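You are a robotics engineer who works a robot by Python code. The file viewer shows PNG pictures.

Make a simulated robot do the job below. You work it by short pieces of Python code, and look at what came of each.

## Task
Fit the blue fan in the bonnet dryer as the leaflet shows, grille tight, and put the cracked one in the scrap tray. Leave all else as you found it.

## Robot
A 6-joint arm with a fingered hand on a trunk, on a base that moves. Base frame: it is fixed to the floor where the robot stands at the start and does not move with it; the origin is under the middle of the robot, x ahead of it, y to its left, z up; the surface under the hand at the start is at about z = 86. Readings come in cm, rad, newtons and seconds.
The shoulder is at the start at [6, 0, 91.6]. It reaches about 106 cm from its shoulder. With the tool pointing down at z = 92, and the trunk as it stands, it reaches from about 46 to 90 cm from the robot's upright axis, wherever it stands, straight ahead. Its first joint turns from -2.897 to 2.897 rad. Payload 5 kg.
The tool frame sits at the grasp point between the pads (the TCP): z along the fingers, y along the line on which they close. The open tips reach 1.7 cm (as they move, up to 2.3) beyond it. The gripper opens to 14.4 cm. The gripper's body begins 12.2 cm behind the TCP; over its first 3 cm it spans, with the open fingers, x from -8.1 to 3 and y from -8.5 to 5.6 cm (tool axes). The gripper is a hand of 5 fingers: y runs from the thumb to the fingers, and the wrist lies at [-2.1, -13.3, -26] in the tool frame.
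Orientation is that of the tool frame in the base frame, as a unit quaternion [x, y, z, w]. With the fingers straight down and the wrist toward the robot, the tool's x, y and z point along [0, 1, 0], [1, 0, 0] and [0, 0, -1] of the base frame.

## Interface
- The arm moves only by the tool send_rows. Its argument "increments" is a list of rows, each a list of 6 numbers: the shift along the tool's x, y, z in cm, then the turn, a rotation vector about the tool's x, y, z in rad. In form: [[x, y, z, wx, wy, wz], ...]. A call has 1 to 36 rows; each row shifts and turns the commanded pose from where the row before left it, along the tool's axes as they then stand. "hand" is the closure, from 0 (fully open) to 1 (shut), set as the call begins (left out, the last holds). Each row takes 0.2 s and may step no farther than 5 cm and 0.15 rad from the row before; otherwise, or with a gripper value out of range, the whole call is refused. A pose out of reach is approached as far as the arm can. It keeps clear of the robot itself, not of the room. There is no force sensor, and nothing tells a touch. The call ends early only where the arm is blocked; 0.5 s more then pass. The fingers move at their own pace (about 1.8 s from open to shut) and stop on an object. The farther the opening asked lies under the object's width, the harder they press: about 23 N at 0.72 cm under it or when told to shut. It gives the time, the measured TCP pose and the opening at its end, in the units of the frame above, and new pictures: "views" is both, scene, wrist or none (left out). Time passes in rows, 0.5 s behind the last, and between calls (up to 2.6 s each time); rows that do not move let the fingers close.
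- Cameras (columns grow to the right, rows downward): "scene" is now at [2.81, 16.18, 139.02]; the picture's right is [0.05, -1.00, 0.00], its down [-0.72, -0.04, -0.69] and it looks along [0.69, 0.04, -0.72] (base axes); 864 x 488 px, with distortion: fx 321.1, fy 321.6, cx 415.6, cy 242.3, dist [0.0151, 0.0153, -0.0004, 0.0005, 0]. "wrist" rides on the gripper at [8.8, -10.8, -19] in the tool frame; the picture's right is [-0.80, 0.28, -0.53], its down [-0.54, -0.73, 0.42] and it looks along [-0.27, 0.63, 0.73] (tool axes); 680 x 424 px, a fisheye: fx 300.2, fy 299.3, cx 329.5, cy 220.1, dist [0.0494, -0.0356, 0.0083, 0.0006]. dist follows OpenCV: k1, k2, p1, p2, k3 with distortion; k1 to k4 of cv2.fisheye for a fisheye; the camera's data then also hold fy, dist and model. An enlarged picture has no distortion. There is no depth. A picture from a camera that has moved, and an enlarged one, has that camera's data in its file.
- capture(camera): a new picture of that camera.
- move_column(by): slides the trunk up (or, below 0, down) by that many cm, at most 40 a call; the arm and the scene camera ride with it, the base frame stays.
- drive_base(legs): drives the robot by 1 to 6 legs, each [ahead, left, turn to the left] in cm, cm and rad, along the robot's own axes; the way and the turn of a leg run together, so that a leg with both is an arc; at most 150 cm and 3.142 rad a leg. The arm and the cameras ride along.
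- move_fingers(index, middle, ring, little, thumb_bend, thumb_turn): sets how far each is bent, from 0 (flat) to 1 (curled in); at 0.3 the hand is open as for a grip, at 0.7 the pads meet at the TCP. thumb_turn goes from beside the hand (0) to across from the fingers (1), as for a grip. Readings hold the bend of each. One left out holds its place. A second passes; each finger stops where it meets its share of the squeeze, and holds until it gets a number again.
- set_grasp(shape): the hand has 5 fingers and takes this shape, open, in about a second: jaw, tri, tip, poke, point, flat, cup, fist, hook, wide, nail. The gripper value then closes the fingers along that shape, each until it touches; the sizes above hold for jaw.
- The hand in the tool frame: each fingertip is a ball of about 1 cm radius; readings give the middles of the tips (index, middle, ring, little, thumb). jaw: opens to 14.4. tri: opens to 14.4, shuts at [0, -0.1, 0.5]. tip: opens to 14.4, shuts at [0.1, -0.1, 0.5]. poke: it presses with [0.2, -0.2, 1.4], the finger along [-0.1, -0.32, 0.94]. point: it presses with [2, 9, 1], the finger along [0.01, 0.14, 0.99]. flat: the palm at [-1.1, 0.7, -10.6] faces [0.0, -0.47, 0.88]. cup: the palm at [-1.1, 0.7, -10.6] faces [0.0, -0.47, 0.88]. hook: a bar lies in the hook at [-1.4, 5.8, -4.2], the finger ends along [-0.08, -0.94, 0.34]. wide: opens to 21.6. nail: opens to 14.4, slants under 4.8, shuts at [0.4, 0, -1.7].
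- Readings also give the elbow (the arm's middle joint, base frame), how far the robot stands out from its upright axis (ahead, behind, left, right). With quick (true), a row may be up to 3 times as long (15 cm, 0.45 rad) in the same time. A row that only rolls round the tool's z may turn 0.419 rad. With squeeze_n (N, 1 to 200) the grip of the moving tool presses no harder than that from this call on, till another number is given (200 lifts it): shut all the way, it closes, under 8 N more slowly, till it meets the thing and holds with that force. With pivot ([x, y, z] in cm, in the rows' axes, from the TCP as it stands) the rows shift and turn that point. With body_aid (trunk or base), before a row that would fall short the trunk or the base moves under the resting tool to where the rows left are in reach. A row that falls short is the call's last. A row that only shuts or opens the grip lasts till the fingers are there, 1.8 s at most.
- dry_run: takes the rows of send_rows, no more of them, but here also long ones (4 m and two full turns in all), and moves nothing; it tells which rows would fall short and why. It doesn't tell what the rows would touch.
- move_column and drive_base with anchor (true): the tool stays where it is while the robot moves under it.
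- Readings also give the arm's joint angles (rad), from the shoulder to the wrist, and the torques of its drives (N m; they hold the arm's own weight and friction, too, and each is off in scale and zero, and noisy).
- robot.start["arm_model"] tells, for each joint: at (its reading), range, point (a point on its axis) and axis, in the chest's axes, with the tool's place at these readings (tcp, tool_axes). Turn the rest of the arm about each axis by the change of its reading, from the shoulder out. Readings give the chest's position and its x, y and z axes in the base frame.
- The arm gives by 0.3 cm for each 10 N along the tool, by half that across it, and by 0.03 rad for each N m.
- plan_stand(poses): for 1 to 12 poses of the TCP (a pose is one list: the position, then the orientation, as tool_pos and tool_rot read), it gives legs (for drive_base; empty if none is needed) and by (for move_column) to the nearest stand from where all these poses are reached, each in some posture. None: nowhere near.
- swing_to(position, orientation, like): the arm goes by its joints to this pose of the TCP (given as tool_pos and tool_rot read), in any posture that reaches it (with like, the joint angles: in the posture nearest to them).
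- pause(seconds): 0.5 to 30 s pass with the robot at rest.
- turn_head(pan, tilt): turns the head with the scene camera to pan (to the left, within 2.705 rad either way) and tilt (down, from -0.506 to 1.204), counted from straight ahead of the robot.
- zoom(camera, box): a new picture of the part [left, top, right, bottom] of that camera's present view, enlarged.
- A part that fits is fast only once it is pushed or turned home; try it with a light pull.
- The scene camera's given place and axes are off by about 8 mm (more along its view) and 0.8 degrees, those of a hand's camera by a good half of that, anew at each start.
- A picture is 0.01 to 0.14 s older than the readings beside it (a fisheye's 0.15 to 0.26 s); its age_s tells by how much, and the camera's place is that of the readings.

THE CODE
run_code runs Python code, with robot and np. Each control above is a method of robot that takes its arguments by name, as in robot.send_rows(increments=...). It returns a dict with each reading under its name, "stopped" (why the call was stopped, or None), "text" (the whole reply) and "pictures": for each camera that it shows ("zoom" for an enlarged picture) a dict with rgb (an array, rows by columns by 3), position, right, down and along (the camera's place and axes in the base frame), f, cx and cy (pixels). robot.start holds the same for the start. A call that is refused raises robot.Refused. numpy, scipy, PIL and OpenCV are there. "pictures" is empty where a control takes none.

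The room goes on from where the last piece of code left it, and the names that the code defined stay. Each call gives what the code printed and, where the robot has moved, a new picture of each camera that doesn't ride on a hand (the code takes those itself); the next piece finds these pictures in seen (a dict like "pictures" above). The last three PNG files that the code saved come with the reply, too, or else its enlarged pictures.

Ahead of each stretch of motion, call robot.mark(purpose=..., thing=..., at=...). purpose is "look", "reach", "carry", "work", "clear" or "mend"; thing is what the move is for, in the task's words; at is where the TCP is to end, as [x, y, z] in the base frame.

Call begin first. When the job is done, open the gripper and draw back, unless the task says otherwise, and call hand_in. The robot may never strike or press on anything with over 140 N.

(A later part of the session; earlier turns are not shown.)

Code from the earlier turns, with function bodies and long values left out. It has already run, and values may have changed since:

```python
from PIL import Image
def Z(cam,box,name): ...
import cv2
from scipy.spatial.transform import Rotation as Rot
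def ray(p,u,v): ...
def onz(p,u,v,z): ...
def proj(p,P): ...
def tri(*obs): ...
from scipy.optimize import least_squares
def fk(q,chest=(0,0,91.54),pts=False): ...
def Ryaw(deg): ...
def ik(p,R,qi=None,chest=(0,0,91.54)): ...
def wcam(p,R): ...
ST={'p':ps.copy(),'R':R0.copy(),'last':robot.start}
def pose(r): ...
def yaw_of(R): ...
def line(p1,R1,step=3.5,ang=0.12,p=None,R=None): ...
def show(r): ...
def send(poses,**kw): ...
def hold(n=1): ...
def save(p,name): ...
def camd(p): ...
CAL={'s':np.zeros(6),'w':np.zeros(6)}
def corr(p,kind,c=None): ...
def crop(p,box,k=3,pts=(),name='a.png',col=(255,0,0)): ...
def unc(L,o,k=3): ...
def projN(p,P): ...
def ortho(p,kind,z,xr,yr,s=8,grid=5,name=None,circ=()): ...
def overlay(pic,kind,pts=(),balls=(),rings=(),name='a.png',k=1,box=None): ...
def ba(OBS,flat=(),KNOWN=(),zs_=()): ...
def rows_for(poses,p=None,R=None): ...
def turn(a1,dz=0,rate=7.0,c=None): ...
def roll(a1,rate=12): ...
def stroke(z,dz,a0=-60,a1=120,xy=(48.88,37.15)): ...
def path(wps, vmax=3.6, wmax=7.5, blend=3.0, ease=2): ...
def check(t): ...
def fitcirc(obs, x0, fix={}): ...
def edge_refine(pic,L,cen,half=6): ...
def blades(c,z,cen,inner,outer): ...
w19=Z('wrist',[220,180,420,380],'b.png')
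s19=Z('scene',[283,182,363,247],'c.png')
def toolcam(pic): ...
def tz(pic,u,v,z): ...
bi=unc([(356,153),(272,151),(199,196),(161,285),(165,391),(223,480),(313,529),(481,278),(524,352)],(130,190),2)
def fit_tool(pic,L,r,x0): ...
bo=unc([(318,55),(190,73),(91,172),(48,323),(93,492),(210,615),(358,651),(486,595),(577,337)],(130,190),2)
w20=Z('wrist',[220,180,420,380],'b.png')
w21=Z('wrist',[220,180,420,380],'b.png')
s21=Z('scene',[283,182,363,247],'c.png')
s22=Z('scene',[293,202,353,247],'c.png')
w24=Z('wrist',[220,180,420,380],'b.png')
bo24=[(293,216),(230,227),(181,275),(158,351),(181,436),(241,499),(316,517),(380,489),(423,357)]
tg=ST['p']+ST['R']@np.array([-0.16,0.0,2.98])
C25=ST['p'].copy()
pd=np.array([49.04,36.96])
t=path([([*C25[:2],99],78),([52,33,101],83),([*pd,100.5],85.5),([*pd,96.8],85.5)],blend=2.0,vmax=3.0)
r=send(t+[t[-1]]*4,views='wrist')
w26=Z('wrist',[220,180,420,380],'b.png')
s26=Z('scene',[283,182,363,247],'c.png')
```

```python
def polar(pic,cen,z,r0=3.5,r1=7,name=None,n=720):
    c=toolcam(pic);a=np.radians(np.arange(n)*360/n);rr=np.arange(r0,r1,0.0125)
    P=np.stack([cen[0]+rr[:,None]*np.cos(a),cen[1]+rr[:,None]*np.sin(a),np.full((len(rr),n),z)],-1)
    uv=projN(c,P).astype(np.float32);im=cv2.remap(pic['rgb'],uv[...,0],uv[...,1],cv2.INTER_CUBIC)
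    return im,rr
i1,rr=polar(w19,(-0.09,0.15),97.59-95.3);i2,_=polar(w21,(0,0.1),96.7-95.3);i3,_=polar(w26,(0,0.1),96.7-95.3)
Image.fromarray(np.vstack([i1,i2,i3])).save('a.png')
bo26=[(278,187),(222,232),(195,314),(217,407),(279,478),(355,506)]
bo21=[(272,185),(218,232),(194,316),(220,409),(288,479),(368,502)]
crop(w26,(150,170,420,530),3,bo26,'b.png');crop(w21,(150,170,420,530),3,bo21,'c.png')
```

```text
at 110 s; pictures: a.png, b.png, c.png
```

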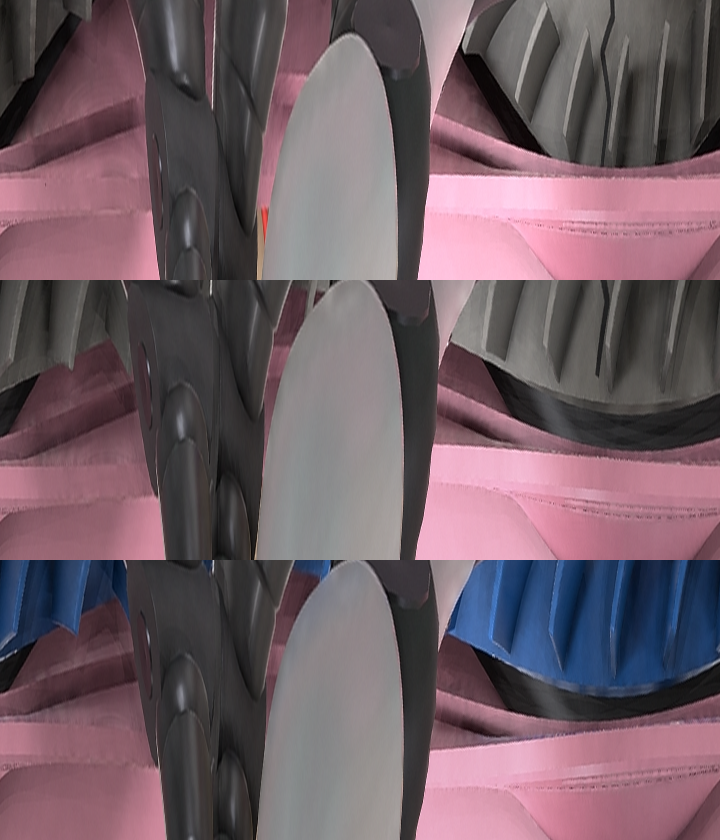

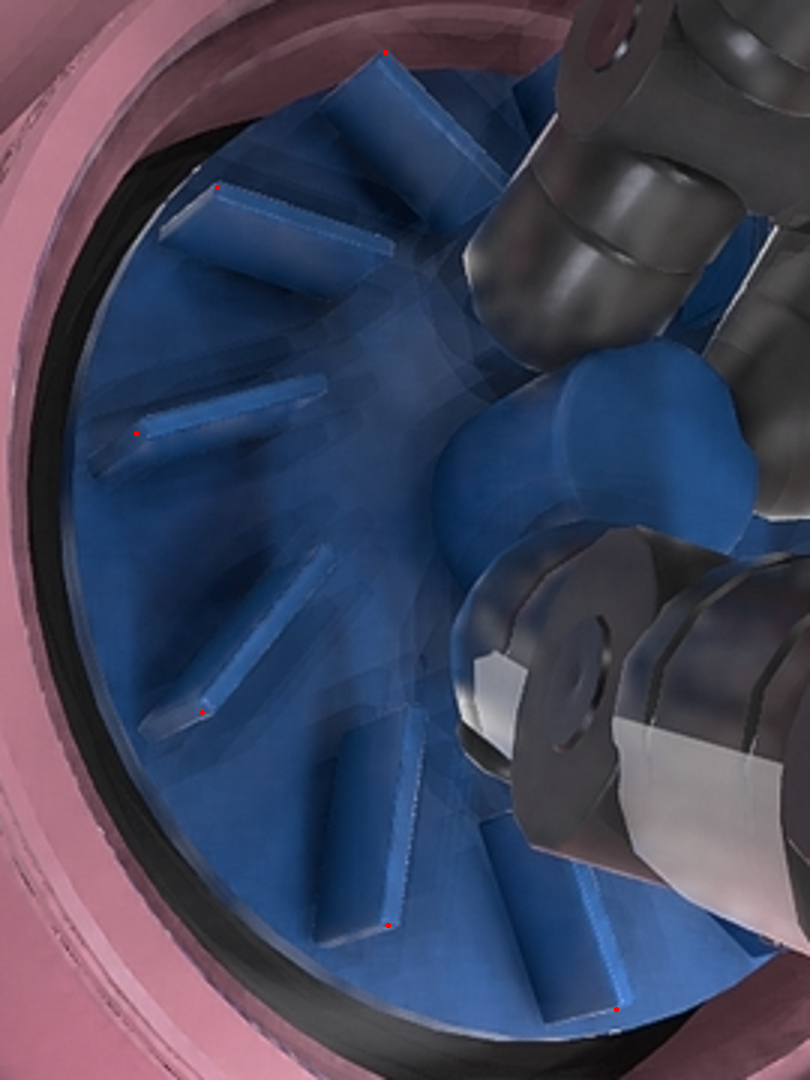

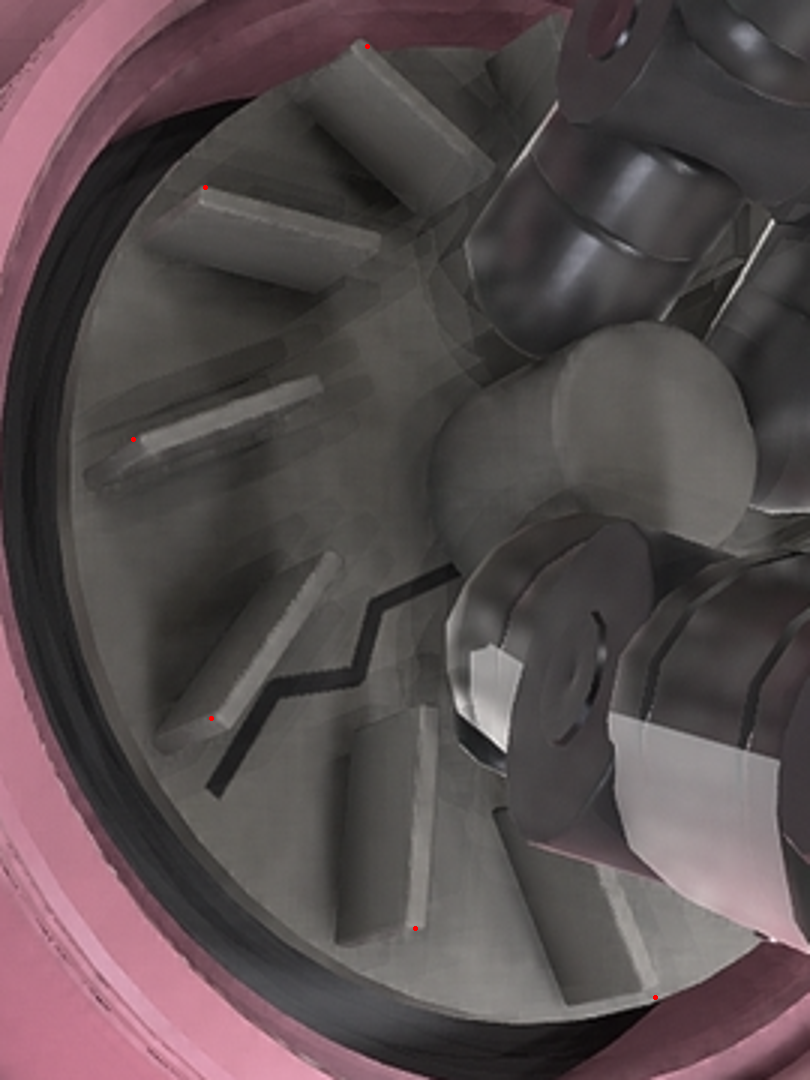

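```python
def collar_fit(pic,x0,rfix=None,it=3):
    x=np.array(x0,float);c=toolcam(pic);r0=rfix or 5.69
    g=cv2.GaussianBlur(pic['rgb'][...,0].astype(np.float32),(0,0),1.0)
    for w in(0.3,0.15,0.12)[:it]:
        L=[]
        for a in np.radians(np.r_[np.arange(4,66,4),np.arange(224,316,4)]):
            rr=np.arange(r0-w,r0+w,0.01);P=np.stack([x[0]+rr*np.cos(a),x[1]+rr*np.sin(a),0*rr+x[2]],-1)
            uv=projN(c,P).astype(np.float32);v=cv2.remap(g,uv[:,0][None],uv[:,1][None],cv2.INTER_LINEAR)[0]
            L.append(uv[np.argmax(np.gradient(v))])
        def res(y): return [np.linalg.norm(tz(pic,u,v,y[2])[:2]-y[:2])-r0 for u,v in L]
        s=least_squares(res,x,loss='soft_l1',f_scale=0.02);x=s.x
    return x,np.median(np.abs(s.fun)).round(3)
print('w19',collar_fit(w19,(-0.09,0.15,2.29)))
print('w20',collar_fit(w20,(0,0.1,-1.0)))
print('w21',collar_fit(w21,(0.1,0.2,1.4)))
print('w26',collar_fit(w26,(-0.05,-0.05,1.4)))
bo26=unc([(387,56),(218,189),(141,428),(207,709),(391,921),(622,1002)],(150,170))
bo21=unc([(361,43),(203,193),(140,446),(219,722),(417,925),(649,993)],(150,170))
print('blue',fit_tool(w26,bo26,4.46,[0,0,1.3]));print('old',fit_tool(w21,bo21,4.46,[0,0,1.3]))
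def disc_fit(pic,L,r,x0): return fit_tool(pic,L,r,x0)[:2]
print('blue hub',tz(w26,*unc([(655,452)],(150,170))[0],0.35),'old hub',tz(w21,*unc([(652,440)],(150,170))[0],0.25))
```

```text
w19 (array([-0.33,  0.28,  2.93]), np.float64(0.018))
w20 (array([-0.19,  0.33, -0.28]), np.float64(0.041))
w21 (array([-0.12,  0.29,  1.98]), np.float64(0.015))
w26 (array([-0.4 ,  0.17,  1.85]), np.float64(0.019))
blue (array([-0.12,  0.2 ,  1.57]), np.float64(0.032), array([7.8, 7.1, 6.8, 6. , 5.8, 6.1]))
old (array([0.08, 0.12, 1.09]), np.float64(0.035), array([3.3, 3.2, 2.7, 3. , 2.8, 3.7]))
blue hub [-0.04  0.09  0.35] old hub [0.07 0.12 0.25]
at 110 s; pictures: none, as the robot has not moved
```

```python
pd3=ST['p']+ST['R']@np.array([-0.21,-0.02,0]);Rf=Ryaw(87.2)
robot.mark(purpose='work',thing='blue fan',at=[*pd3[:2],94.3])
t=[(np.r_[pd3[:2],z],Rf) for z in(96.6,96.35,96.1,95.9,95.7)]
r=send(t+[t[-1]]*3,views='wrist');P27=pose(r)
w27=Z('wrist',[220,180,420,380],'b.png')
s27=Z('scene',[283,182,363,247],'c.png')
print(collar_fit(w27,(-0.2,0.25,1.0)))
```

```text
t 111.4 stop None pos [49.27 37.09 95.95] yaw 86.8 z-axis [-0.002, 0.0, -1.0] w 1.32 cmd-meas [-0.02 -0.17 -0.25]
 tips [[1.24, 1.51, 0.52], [-1.35, 1.44, 0.46], [-3.55, -0.58, -9.23], [-5.18, -0.67, -9.97], [-0.05, -1.76, 0.45]] bend [0.68, 0.68, 1.0, 1.0, 0.66, 1.0]
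 q [-0.483, 0.159, 0.0, 1.604, 0.258, 1.293, -1.6] tau [-1.86, -21.58, -0.88, -17.65, 1.33, -0.03, 0.13] chest [0.15, 0.09, 91.68]
(array([-0.24,  0.36,  1.55]), np.float64(0.032))
at 111 s; pictures: scene, b.png, c.png
```

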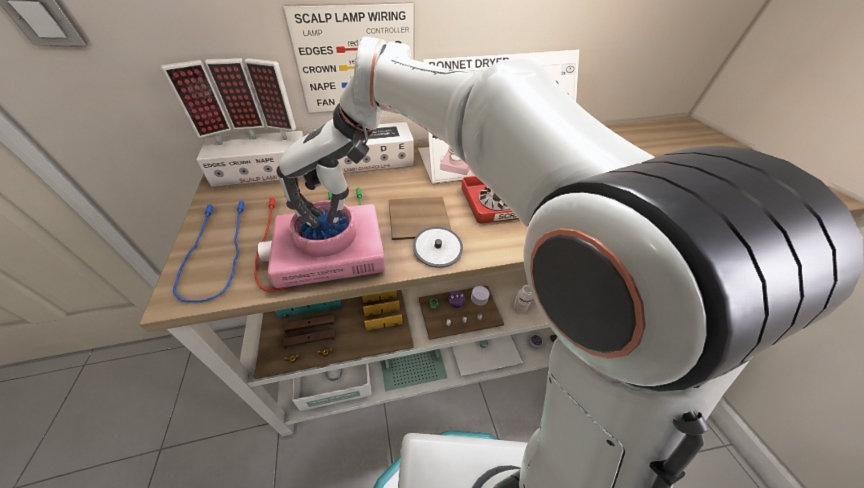

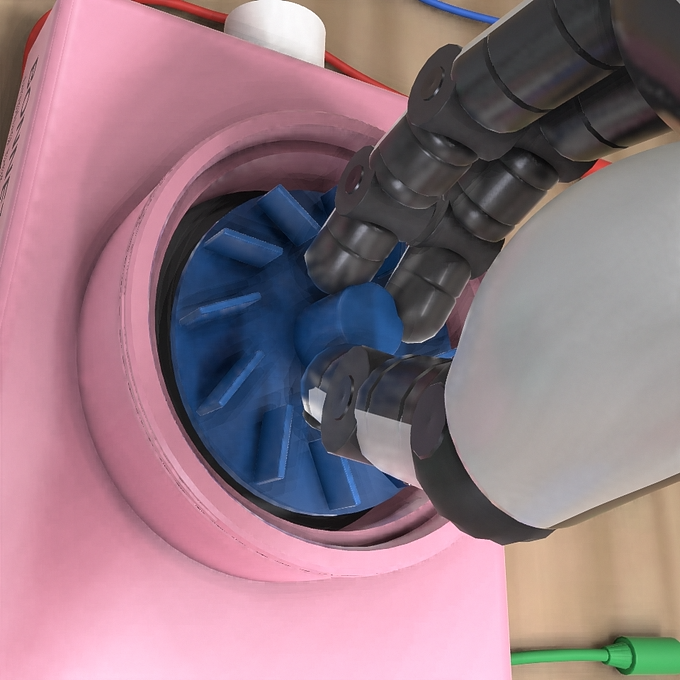

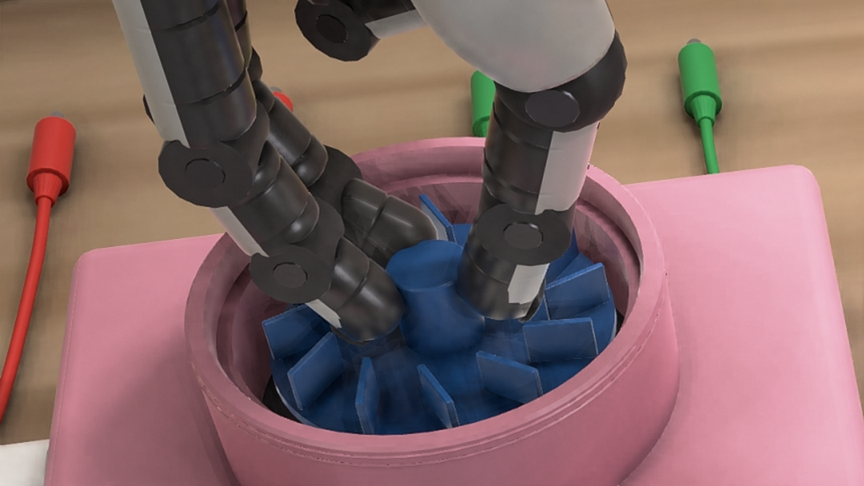

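```python
crop(s27,(250,180,640,450),3,[],'a.png');crop(s19,(250,180,640,450),3,[],'b.png');crop(w27,(150,170,470,530),3,[],'c.png')
def gray(p): return cv2.cvtColor(p['rgb'],cv2.COLOR_RGB2GRAY).astype(np.float32)
for s in(s21,s26,s27): print(cv2.phaseCorrelate(gray(s19)[20:330,650:860],gray(s)[20:330,650:860]),cv2.phaseCorrelate(gray(s19)[100:480,0:130],gray(s)[100:480,0:130]))
```

```text
((-0.03125216656277985, 0.017528523849108524), 0.9765886911639461) ((0.4324257633783617, 0.07885538104946477), 0.7941083078031187)
((-0.04359867379730531, -0.006592875721594282), 0.9788238475720088) ((0.43679295471103785, 0.07177494166546694), 0.7895621608068913)
((-0.06006122783531964, 0.08762380242922063), 0.9685167528964855) ((0.5084924826560666, 0.09939319278763037), 0.7883936937944389)
at 111 s; pictures: a.png, b.png, c.png
```

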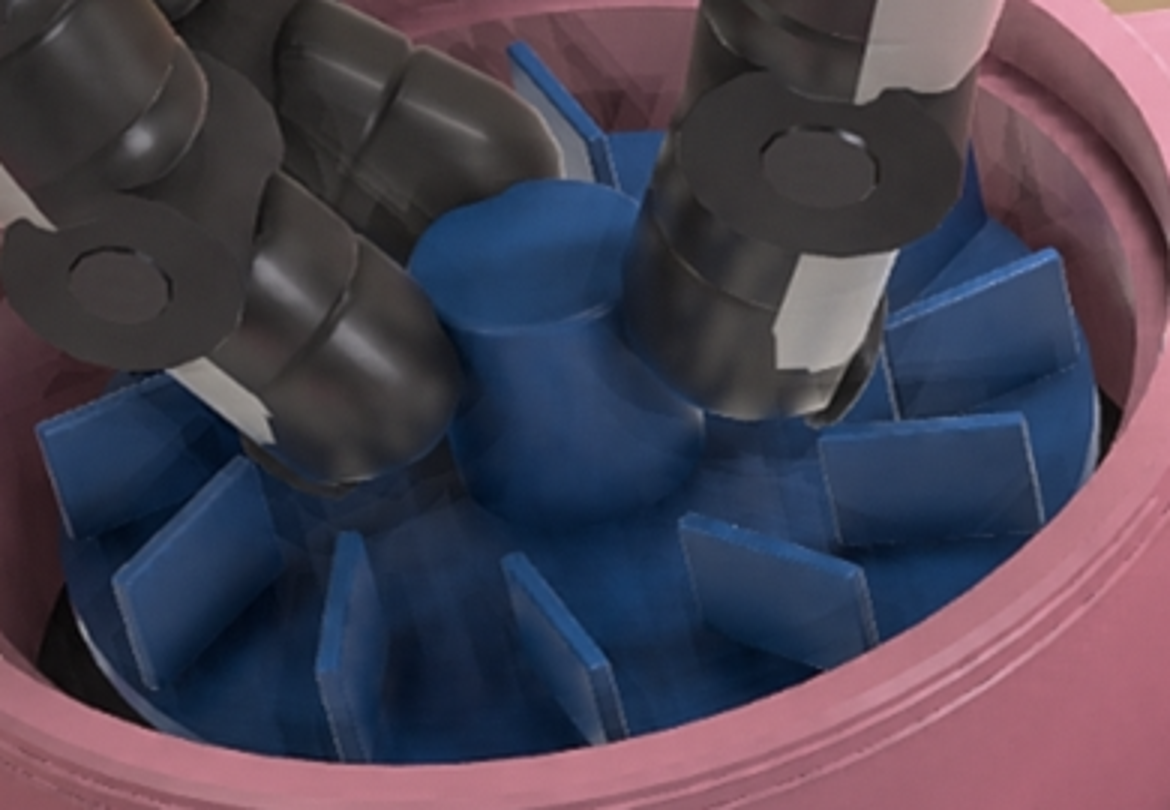

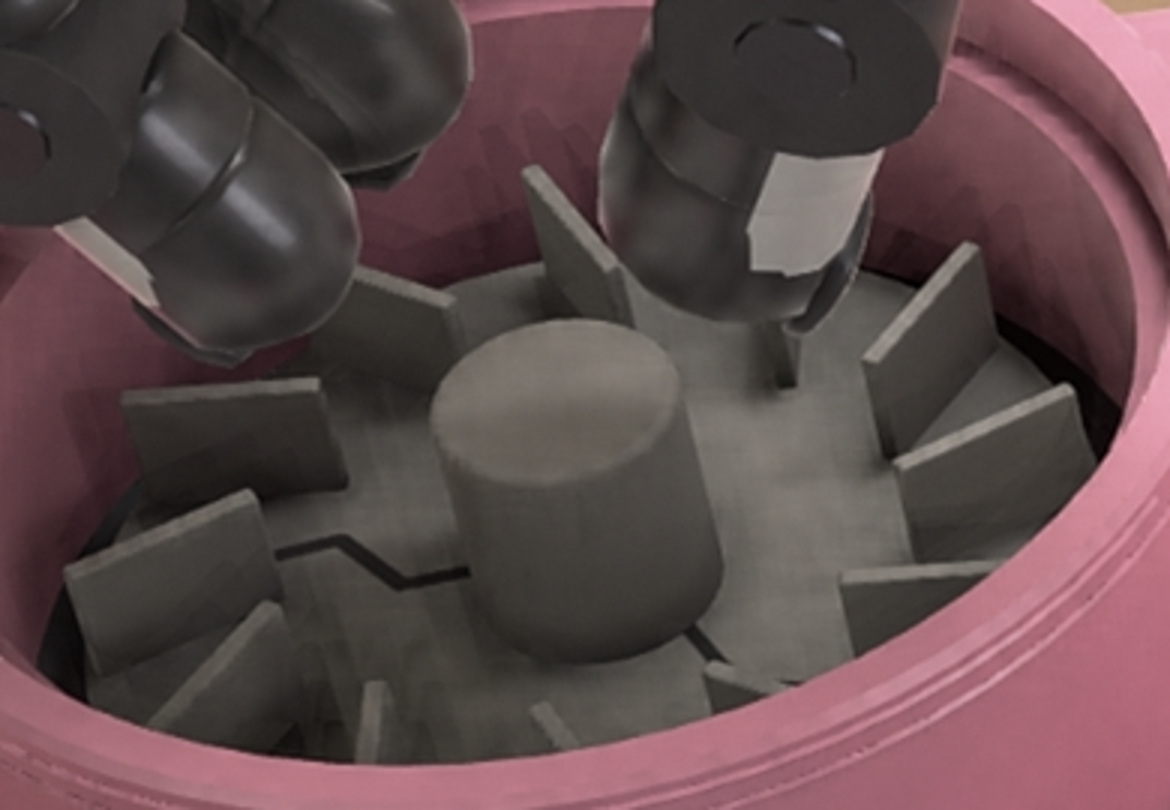

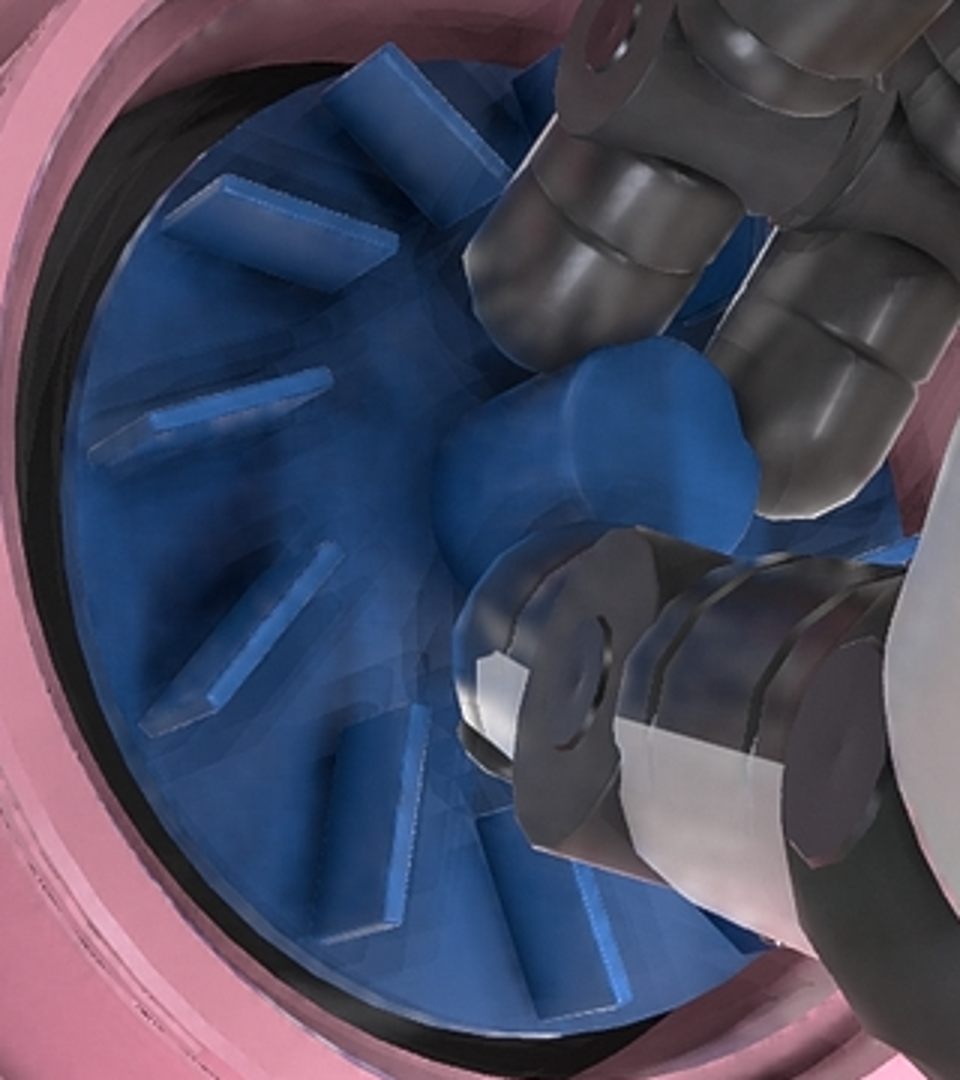

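```python
def fanpts(x):
    k=np.arange(12)*30;o={}
    R=Rot.from_rotvec([x[3],x[4],0]).as_matrix()
    for n,r_,da,dz in(('it',2.88,0,0),('ot',4.46,12.2,0),('of',4.46,12.2,-1.4),('if',2.88,0,-1.4)):
        a=np.radians(x[5]+da+k);o[n]=np.stack([r_*np.cos(a),r_*np.sin(a),0*a+dz],-1)@R.T+x[:3]
    return o
def fanres(x,c,obs):
    F=fanpts(x);o=[]
    for n,L in obs.items():
        uv=projN(c,F[n])
        for q in L: d=uv-q;o+=list(d[np.argmin(np.linalg.norm(d,axis=1))])
    return o
oS=(250,180);oW=(150,170)
s27o=dict(it=unc([(596,136),(888,323),(820,435),(685,519),(511,556),(348,534),(241,459)],oS),ot=unc([(517,43),(1054,251),(1022,416),(858,571),(599,668),(327,670),(119,580),(39,428)],oS),of=unc([(1076,360),(1042,522),(877,642),(153,687),(72,535)],oS))
s19o=dict(it=unc([(612,266),(452,299),(319,382),(249,493),(268,604),(375,683),(541,706),(710,666),(840,576),(896,464),(869,358)],oS),ot=unc([(532,168),(124,398),(67,571),(973,245),(1069,387)],oS),of=unc([(100,672),(997,338)],oS))
w27o=dict(ot=unc([(387,46),(226,180),(154,420),(214,703),(394,918),(624,998)],oW),it=unc([(398,243),(331,377),(337,547),(419,707)],oW),of=unc([(326,100),(165,225),(92,457),(143,727),(320,940),(537,1017)],oW))
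w19o=dict(ot=bo,it=bi[:7])
def collar_pts(pic,x,r0=5.69,w=0.12):
    c=toolcam(pic);g=cv2.GaussianBlur(pic['rgb'][...,0].astype(np.float32),(0,0),1.0);L=[]
    for a in np.radians(np.r_[np.arange(4,66,4),np.arange(224,316,4)]):
        rr=np.arange(r0-w,r0+w,0.01);P=np.stack([x[0]+rr*np.cos(a),x[1]+rr*np.sin(a),0*rr+x[2]],-1)
        uv=projN(c,P).astype(np.float32);v=cv2.remap(g,uv[:,0][None],uv[:,1][None],cv2.INTER_LINEAR)[0]
        L.append(uv[np.argmax(np.gradient(v))])
    return L
cp19=collar_pts(w19,(-0.33,0.28,2.93));cp27=collar_pts(w27,(-0.24,0.36,1.55))
crop(w19,(60,120,480,600),2,cp19,'a.png');crop(w27,(60,100,480,580),2,cp27,'b.png')
cS=corr(s19,'s')
def res(v):
    f19=np.r_[v[:3],0,0,v[3]];f27=v[4:10];o=[]
    c19=corr(w19,'w',CAL['w']+np.r_[v[10:13],0,0,0]);c27=corr(w27,'w',CAL['w']+np.r_[v[13:16],0,0,0])
    o+=fanres(f19,cS,s19o)+fanres(f19,c19,w19o)+fanres(f27,cS,s27o)+fanres(f27,c27,w27o)
    for c,L in((c19,cp19),(c27,cp27)): o+=[(np.linalg.norm(onz(c,u,w,v[16])[:2]-v[:2])-v[17])*25 for u,w in L]
    return np.r_[o,v[10:16]/0.08,(v[16]-95.25)/0.1]
s=least_squares(res,np.r_[49.1,37.1,93.1,8,49.1,37,94.7,0,0,8,np.zeros(6),95.25,5.6],loss='soft_l1');v=s.x
print('rms',np.sqrt(np.mean(s.fun**2)));print('old',v[:4],'blue',v[4:7],np.degrees(v[7:9]),v[9],'cam',v[10:16],'collar',v[16:])
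sock=v[4:7]+Rot.from_rotvec([v[7],v[8],0]).as_matrix()@[0,0,-1.7]
print('socket - axis',sock[:2]-v[:2],'height over seat',v[6]-v[2])
print(np.sqrt(np.diag(np.linalg.inv(s.jac.T@s.jac)))[:10])
```

```text
rms 1.9074847681284055
old [49.26 37.12 92.92  8.21] blue [49.21 36.99 94.71] [-0.45  1.9 ] 7.864278195321709 cam [-0.06  0.06 -0.01 -0.25 -0.19 -0.21] collar [94.66  5.61]
socket - axis [-0.11 -0.15] height over seat 1.785585102841452
[0.06 0.03 0.06 0.11 0.06 0.03 0.06 0.   0.   0.17]
at 111 s; pictures: a.png, b.png
```

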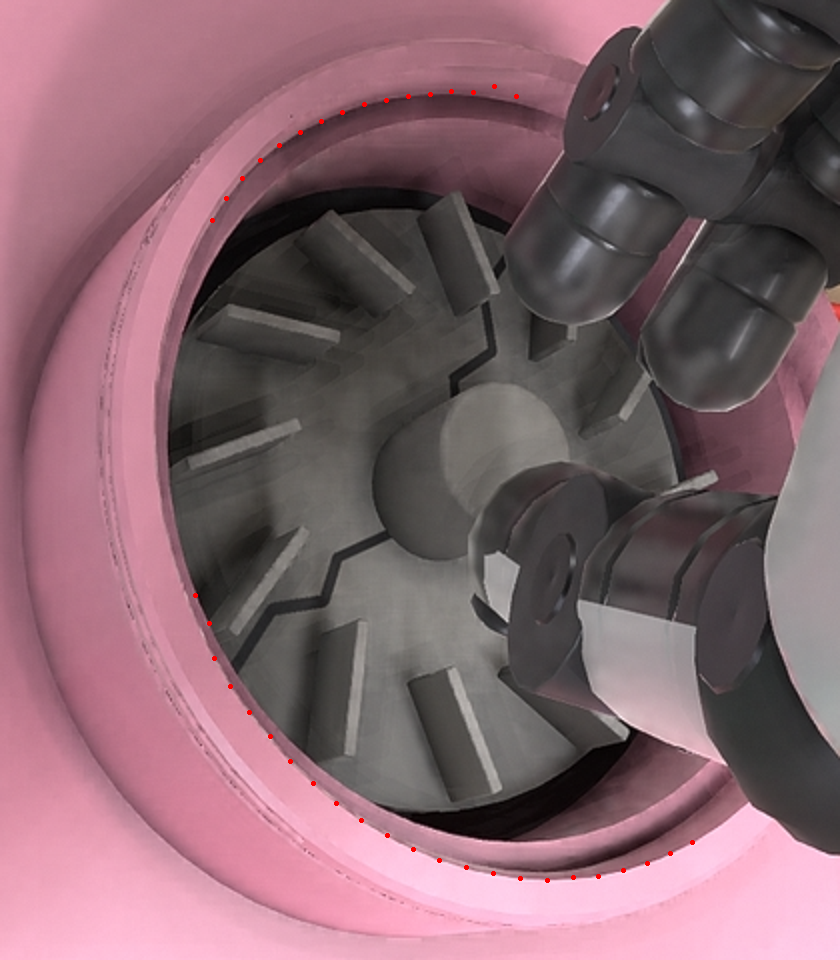

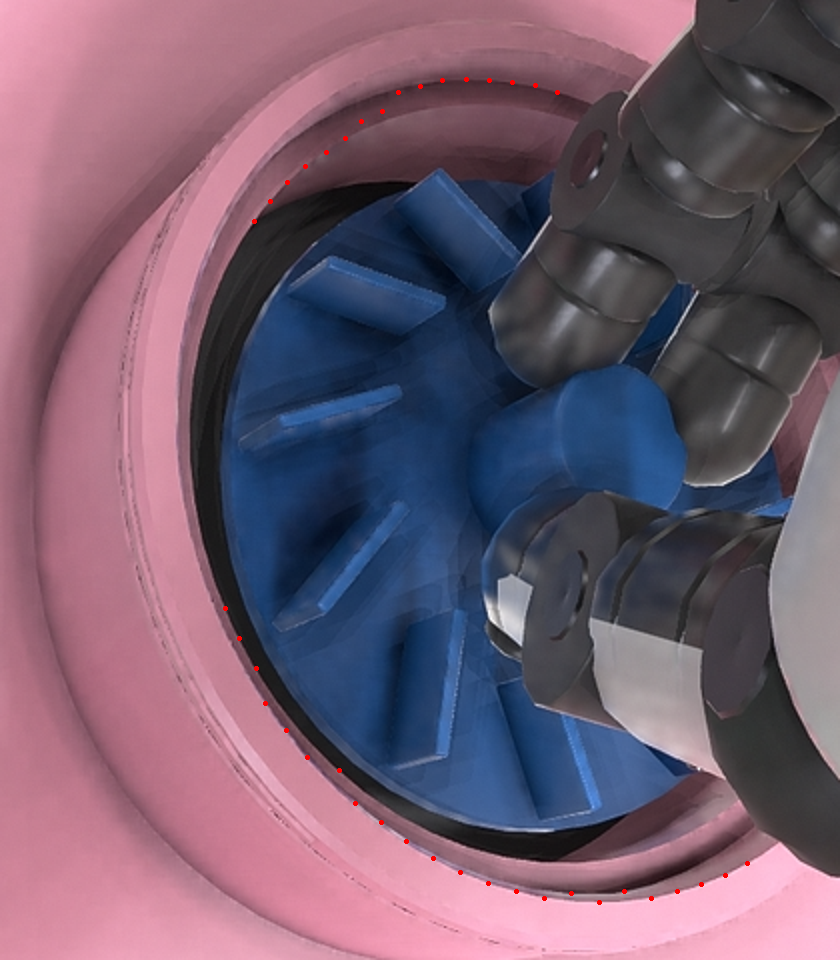

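```python
def fit2(sobs,wpic,wobs,h,sh=0.05):
    def res(v):
        f19=np.r_[v[:3],0,0,v[3]];f=v[4:10];o=[]
        c19=corr(w19,'w',CAL['w']+np.r_[v[10:13],0,0,0])
        o+=fanres(f19,cS,s19o)+fanres(f19,c19,w19o)+fanres(f,cS,sobs)
        if wpic is not None: o+=fanres(f,corr(wpic,'w',CAL['w']+np.r_[v[13:16],0,0,0]),wobs)
        return np.r_[o,v[10:16]/0.08,(v[6]-v[2]-h)/sh]
    s=least_squares(res,np.r_[49.1,37.1,93.1,8,49.1,37,93.1+h,0,0,8,np.zeros(6)],loss='soft_l1');v=s.x
    sock=v[4:7]+Rot.from_rotvec([v[7],v[8],0]).as_matrix()@[0,0,-1.7]
    print('rms',np.sqrt(np.mean(s.fun**2)).round(2),'old',v[:4],'blue',v[4:7],np.degrees(v[7:9]),v[9].round(1),'cam',v[10:16],'\n socket - axis',sock[:2]-v[:2],'h',(v[6]-v[2]).round(2))
    return v
fit2(s27o,w27,w27o,1.5,0.02);fit2(s27o,w27,w27o,1.5,1);fit2(s27o,None,None,1.5,0.02)
print(tri((corr(s22,'s'),443.6,283.5),(corr(s22,'s'),443.6,283.6))[1] if 0 else '')
c=corr(s22,'s')
for xx in(49.05,49.25):
    print(xx,[ (lambda o,d:(o+d*(xx-o[0])/d[0]))(*ray(c,*uv)) for uv in[(443.6,283.5),(456.5,336.5)]])
```

```text
rms 1.75 old [49.15 37.09 93.03  8.24] blue [49.41 37.07 94.52] [-0.28  1.67] 7.9 cam [-0.1   0.04 -0.05 -0.15 -0.08 -0.09] 
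 socket - axis [ 0.22 -0.03] h 1.5
rms 1.74 old [49.09 37.06 93.08  8.24] blue [49.46 37.09 94.48] [-0.29  1.66] 7.9 cam [-0.12  0.02 -0.1  -0.13 -0.06 -0.04] 
 socket - axis [0.32 0.02] h 1.4
rms 1.87 old [49.06 37.05 93.11  8.24] blue [49.31 37.02 94.61] [-0.47  1.82] 8.0 cam [-0.14  0.   -0.13  0.    0.    0.  ] 
 socket - axis [ 0.2  -0.04] h 1.5

49.05 [array([49.05, 37.03, 92.91]), array([49.05, 37.05, 91.5 ])]
49.25 [array([49.25, 37.12, 92.71]), array([49.25, 37.14, 91.3 ])]
at 111 s; pictures: none, as the robot has not moved
```

```python
def smooth(pic): return cv2.GaussianBlur(pic['rgb'].astype(np.float32),(0,0),1.0)
def prof(g,uv,n,s):
    pts=(uv+s[:,None]*n).astype(np.float32);return cv2.remap(g,pts[:,0][None],pts[:,1][None],cv2.INTER_LINEAR)[0]
def make_ref(pic,cam,curves,half=4):
    g=smooth(pic);out=[]
    for z,L in curves:
        L=np.array(L,float)
        for i in range(len(L)-1):
            d=L[i+1]-L[i];m=max(1,int(np.linalg.norm(d)/14));n=np.array([-d[1],d[0]])/np.linalg.norm(d)
            for k in range(m):
                uv=L[i]+d*(k+.5)/m;s=np.arange(-half,half+.01,.25);G_=np.gradient(prof(g,uv,n,s),axis=0)
                j=np.argmax(np.linalg.norm(G_,axis=1));uv=uv+s[j]*n
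                out.append((onz(cam,*uv,z),n,G_[j]/np.linalg.norm(G_[j])))
    return out
def register(pic,ref,x0=None,name=None):
    g=smooth(pic);x=np.zeros(6) if x0 is None else x0
    P=np.array([r_[0] for r_ in ref]);N=np.array([r_[1] for r_ in ref])
    for half in(9,5,3,2):
        uv=projN(corr(pic,'w',CAL['w']+x),P);s=np.arange(-half,half+.01,.25);M=[];ok=[]
        for q,(p_,n,col) in zip(uv,ref):
            v=np.gradient(prof(g,q,n,s),axis=0)@col;j=np.argmax(v);M.append(q+s[j]*n);ok.append(8<q[0]<672 and 8<q[1]<672 and v[j]>0.5 and 0<j<len(s)-1)
        M=np.array(M);ok=np.array(ok)
        f=lambda y:np.r_[((projN(corr(pic,'w',CAL['w']+y),P)-M)*N).sum(1)[ok]/0.4,y[:3]/0.15,y[3:]/0.004]
        sol=least_squares(f,x,loss='cauchy');x=sol.x
    if name: crop(pic,(0,0,680,680),1,M[ok],name,(0,255,0))
    print('reg',ok.sum(),len(ok),np.median(np.abs(sol.fun)).round(2),x[:3],np.degrees(x[3:]),'sd',np.sqrt(np.diag(np.linalg.inv(sol.jac.T@sol.jac)))[:3])
    return corr(pic,'w',CAL['w']+x)
c21=corr(w21,'w')
curves=[(91.2,[(70,10),(130,27),(195,44)]),(91.2,[(310,74),(360,88),(395,97)]),(91.2,[(499,555),(503,615),(508,670)]),
(86.3,[(510,629),(550,625),(590,621)]),(86.5,[(615,607),(660,606)]),(86.5,[(615,642),(660,640)]),(86.5,[(672,612),(673,635)]),
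(88.5,[(202,40),(203,27),(215,13),(240,7),(270,8),(292,16),(301,30),(302,65)]),
(95.25,[(147,385),(158,425),(178,462),(205,495),(240,523),(275,541),(315,551),(355,549),(395,536),(420,522)]),
(95.25,[(175,176),(205,150),(240,133),(280,124),(320,126),(350,133)]),
(91.4,[(78,340),(78,385),(88,430),(110,475)]),(86.0,[(415,5),(450,14),(490,19)])]
REF=make_ref(w21,c21,curves)
crop(w21,(0,0,680,680),1,projN(c21,np.array([r_[0] for r_ in REF])),'a.png',(0,255,0))
c27=register(w27,REF,name='b.png');c19=register(w19,REF,name='c.png');c20=register(w20,REF);c26=register(w26,REF)
```

```text
reg 58 85 0.91 [-0.1  -0.11  0.01] [-0.03 -0.01 -0.07] sd [0.04 0.02 0.01]
reg 72 85 0.88 [-0.01 -0.03 -0.1 ] [-0.04 -0.09  0.09] sd [0.03 0.02 0.01]
reg 43 85 0.51 [ 0.02 -0.01 -0.02] [-0.05 -0.16  0.09] sd [0.05 0.02 0.01]
reg 73 85 0.63 [-0.09 -0.17 -0.01] [-0.04 -0.1   0.07] sd [0.03 0.02 0.01]
at 111 s; pictures: a.png, b.png, c.png
```

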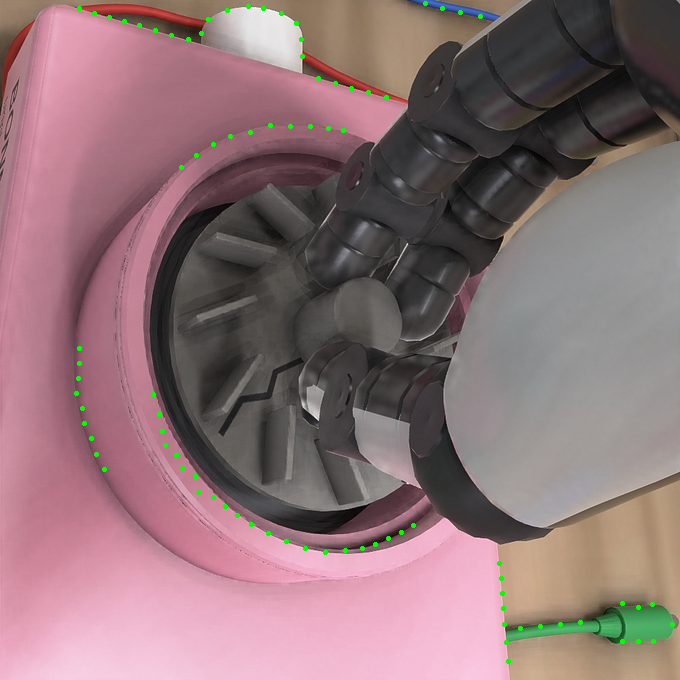

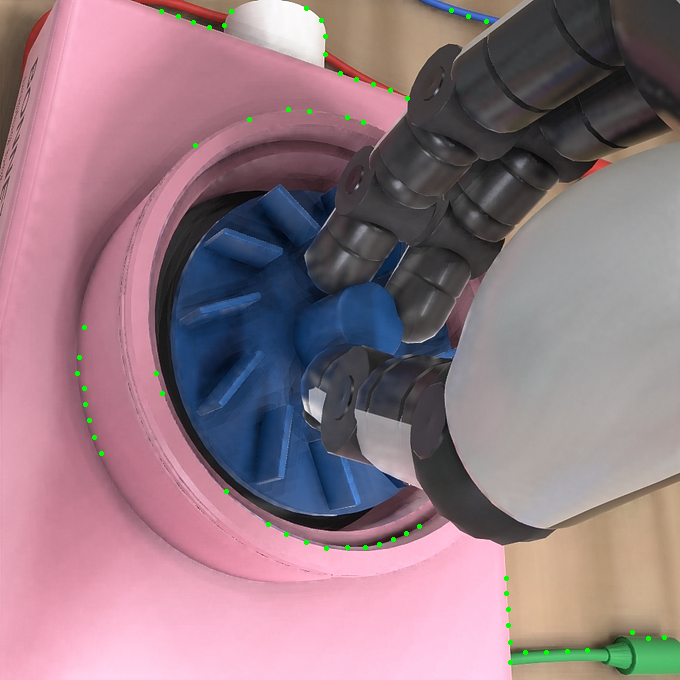

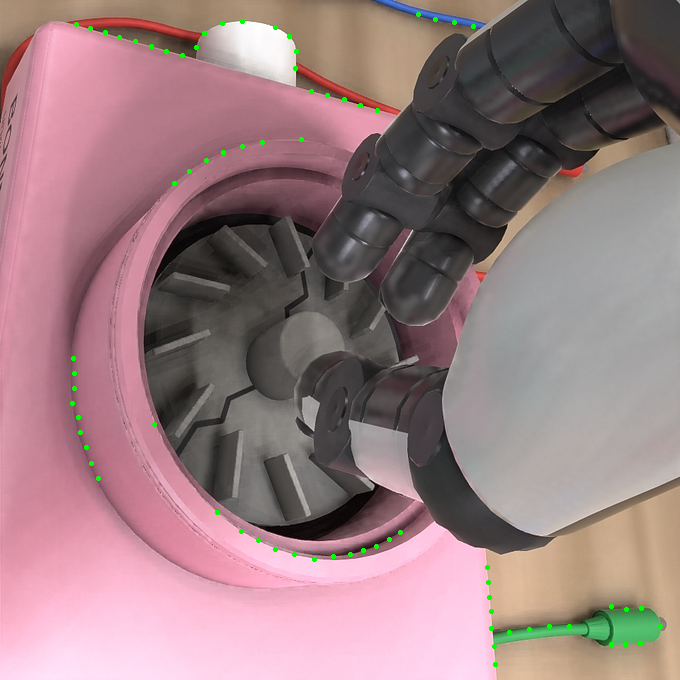

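```python
def fit3(sobs,cw_,wobs,h0=1.5):
    def res(v):
        f19=np.r_[v[:3],0,0,v[3]];f=v[4:10]
        cs_=dict(cS);cs_['position']=cS['position']+v[10:13]
        o=fanres(f19,c19,w19o)+fanres(f,cw_,wobs)+fanres(f19,cs_,s19o)
        if sobs: o+=fanres(f,cs_,sobs)
        return np.r_[o,v[10:13]/0.2]
    s=least_squares(res,np.r_[49.1,37.1,93.1,8,49.1,37,93.1+h0,0,0,8,0,0,0],loss='soft_l1');v=s.x
    sock=v[4:7]+Rot.from_rotvec([v[7],v[8],0]).as_matrix()@[0,0,-1.7]
    print('rms',np.sqrt(np.mean(s.fun**2)).round(2),'old',v[:4],'blue',v[4:7],np.degrees(v[7:9]),v[9].round(1),v[10:],'\n socket - axis',sock[:2]-v[:2],'h',(v[6]-v[2]).round(2))
    return v
v=fit3(s27o,c27,w27o);fit3(None,c27,w27o)
print(np.round(fanres(v[4:10],c27,w27o),1));print(np.round(fanres(v[4:10],cS,s27o),1));print(np.round(fanres(np.r_[v[:3],0,0,v[3]],c19,w19o),1))
```

```text
rms 1.76 old [49.15 37.13 93.07  8.22] blue [49.48 37.14 94.5 ] [-0.34  1.78] 7.9 [ 0.19  0.13 -0.14] 
 socket - axis [0.27 0.01] h 1.43
rms 0.96 old [49.14 37.11 93.12  8.2 ] blue [49.5  37.17 94.47] [0.34 1.26] 7.9 [ 0.17  0.1  -0.09] 
 socket - axis [0.33 0.07] h 1.35
[ 0.8  0.2  0.4  0.4  0.5  0.2  0.  -0.9 -0.3  0.6  0.7  0.8  0.5 -0.2  0.3 -0.9  0.5 -0.5  1.3 -1.5 -2.1 -0.5 -1.7  1.9 -1.6  2.  -0.6  1.4 -2.5  0.3  0.6
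  0.1]
[-2.2 -1.7 -5.1 -0.7 -2.5 -2.2 -2.5 -2.  -2.2 -2.2 -1.7 -2.5 -0.5 -2.6 -3.1 -2.5 -2.2 -1.2 -2.9 -0.4 -3.3 -0.9 -2.1 -2.2 -2.1 -2.1 -1.2 -1.9 -1.5 -1.8 -2.3
  1.3 -2.1  3.3 -1.  14.5 -0.2  1.5 -0.   1.5]
[-1.  -1.  -0.2  0.9 -0.9 -0.9  0.8  0.3 -0.1 -0.3 -0.3 -0.3 -0.2 -0.4  0.3  0.3 -0.7 -0.5  0.4  0.4  0.4  0.2  0.5  0.6 -0.6 -0.6  1.3 -0.9  0.5  0.3 -0.8
 -0.4]
at 111 s; pictures: none, as the robot has not moved
```

```python
p0=ST['p'].copy();pd4=p0[:2]+[-0.28,-0.02];Rf=Ryaw(87.4)
robot.mark(purpose='work',thing='blue fan',at=[*pd4,94.3])
t=[(np.r_[p0[:2]+[-0.08,0],96.05],Rf),(np.r_[pd4,96.1],Rf),(np.r_[pd4,96.0],Rf),(np.r_[pd4,95.8],Rf),(np.r_[pd4,95.6],Rf)]
r=send(t+[t[-1]]*3,views='wrist');P28=pose(r)
w28=Z('wrist',[220,180,420,380],'b.png')
s28=Z('scene',[283,182,363,247],'c.png')
```

```text
t 113.1 stop None pos [49.04 37.08 95.4 ] yaw 87.1 z-axis [-0.004, -0.002, -1.0] w 1.35 cmd-meas [-0.07 -0.18  0.2 ]
 tips [[1.33, 1.45, 0.46], [-1.35, 1.44, 0.46], [-3.55, -0.58, -9.23], [-5.18, -0.67, -9.97], [-0.11, -1.78, 0.25]] bend [0.68, 0.68, 1.0, 1.0, 0.66, 1.0]
 q [-0.485, 0.155, 0.0, 1.618, 0.265, 1.29, -1.613] tau [-1.55, -25.07, -0.94, -20.31, 2.03, 0.12, 0.21] chest [0.17, 0.11, 91.67]
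at 113 s; pictures: scene, b.png, c.png
```

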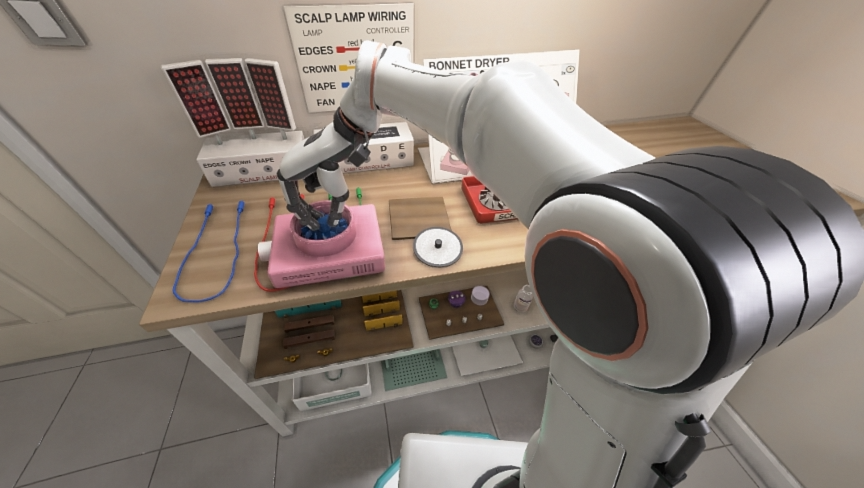

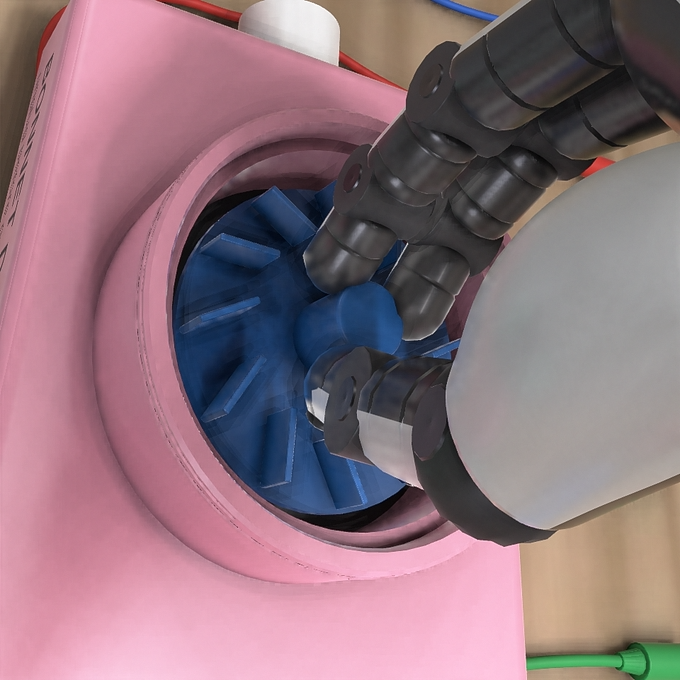

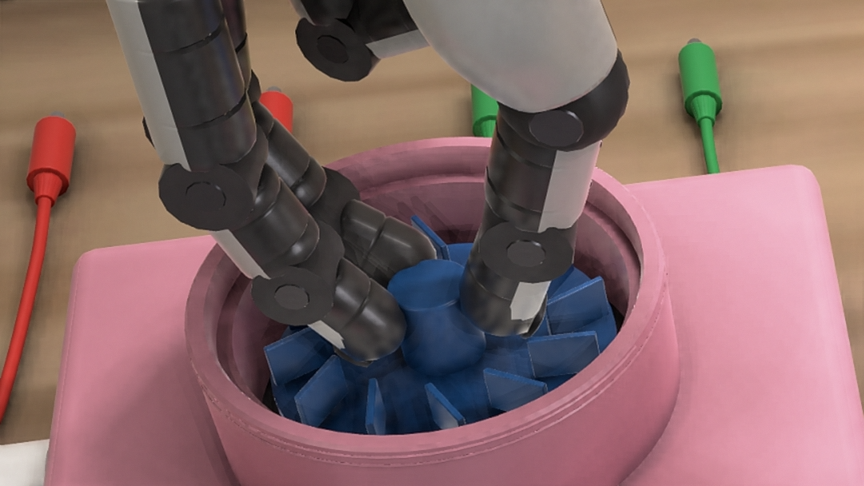

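```python
pd5=pd4+[0.04,0]
robot.mark(purpose='work',thing='blue fan',at=[*pd5,94.2])
t=[(np.r_[pd5,z],Rf) for z in(95.25,94.9,94.6,94.35,94.15,94.0)]
r=send(t+[t[-1]]*3,views='wrist');P29=pose(r)
w29=Z('wrist',[220,180,420,380],'b.png')
s29=Z('scene',[283,182,363,247],'c.png')
crop(s29,(250,180,640,450),3,[],'a.png')
```

```text
t 115.0 stop None pos [48.98 36.83 94.44] yaw 87.1 z-axis [0.0, 0.002, -1.0] w 1.32 cmd-meas [ 0.03  0.07 -0.44]
 tips [[1.2, 1.5, 0.45], [-1.35, 1.44, 0.46], [-3.55, -0.58, -9.23], [-5.18, -0.67, -9.97], [0.0, -1.92, 0.36]] bend [0.68, 0.68, 1.0, 1.0, 0.66, 1.0]
 q [-0.485, 0.157, 0.0, 1.641, 0.284, 1.26, -1.621] tau [-2.04, -17.84, -0.78, -15.27, 0.79, -0.93, -0.01] chest [-0.11, 0.12, 91.57]
at 115 s; pictures: scene, b.png, c.png, a.png
```

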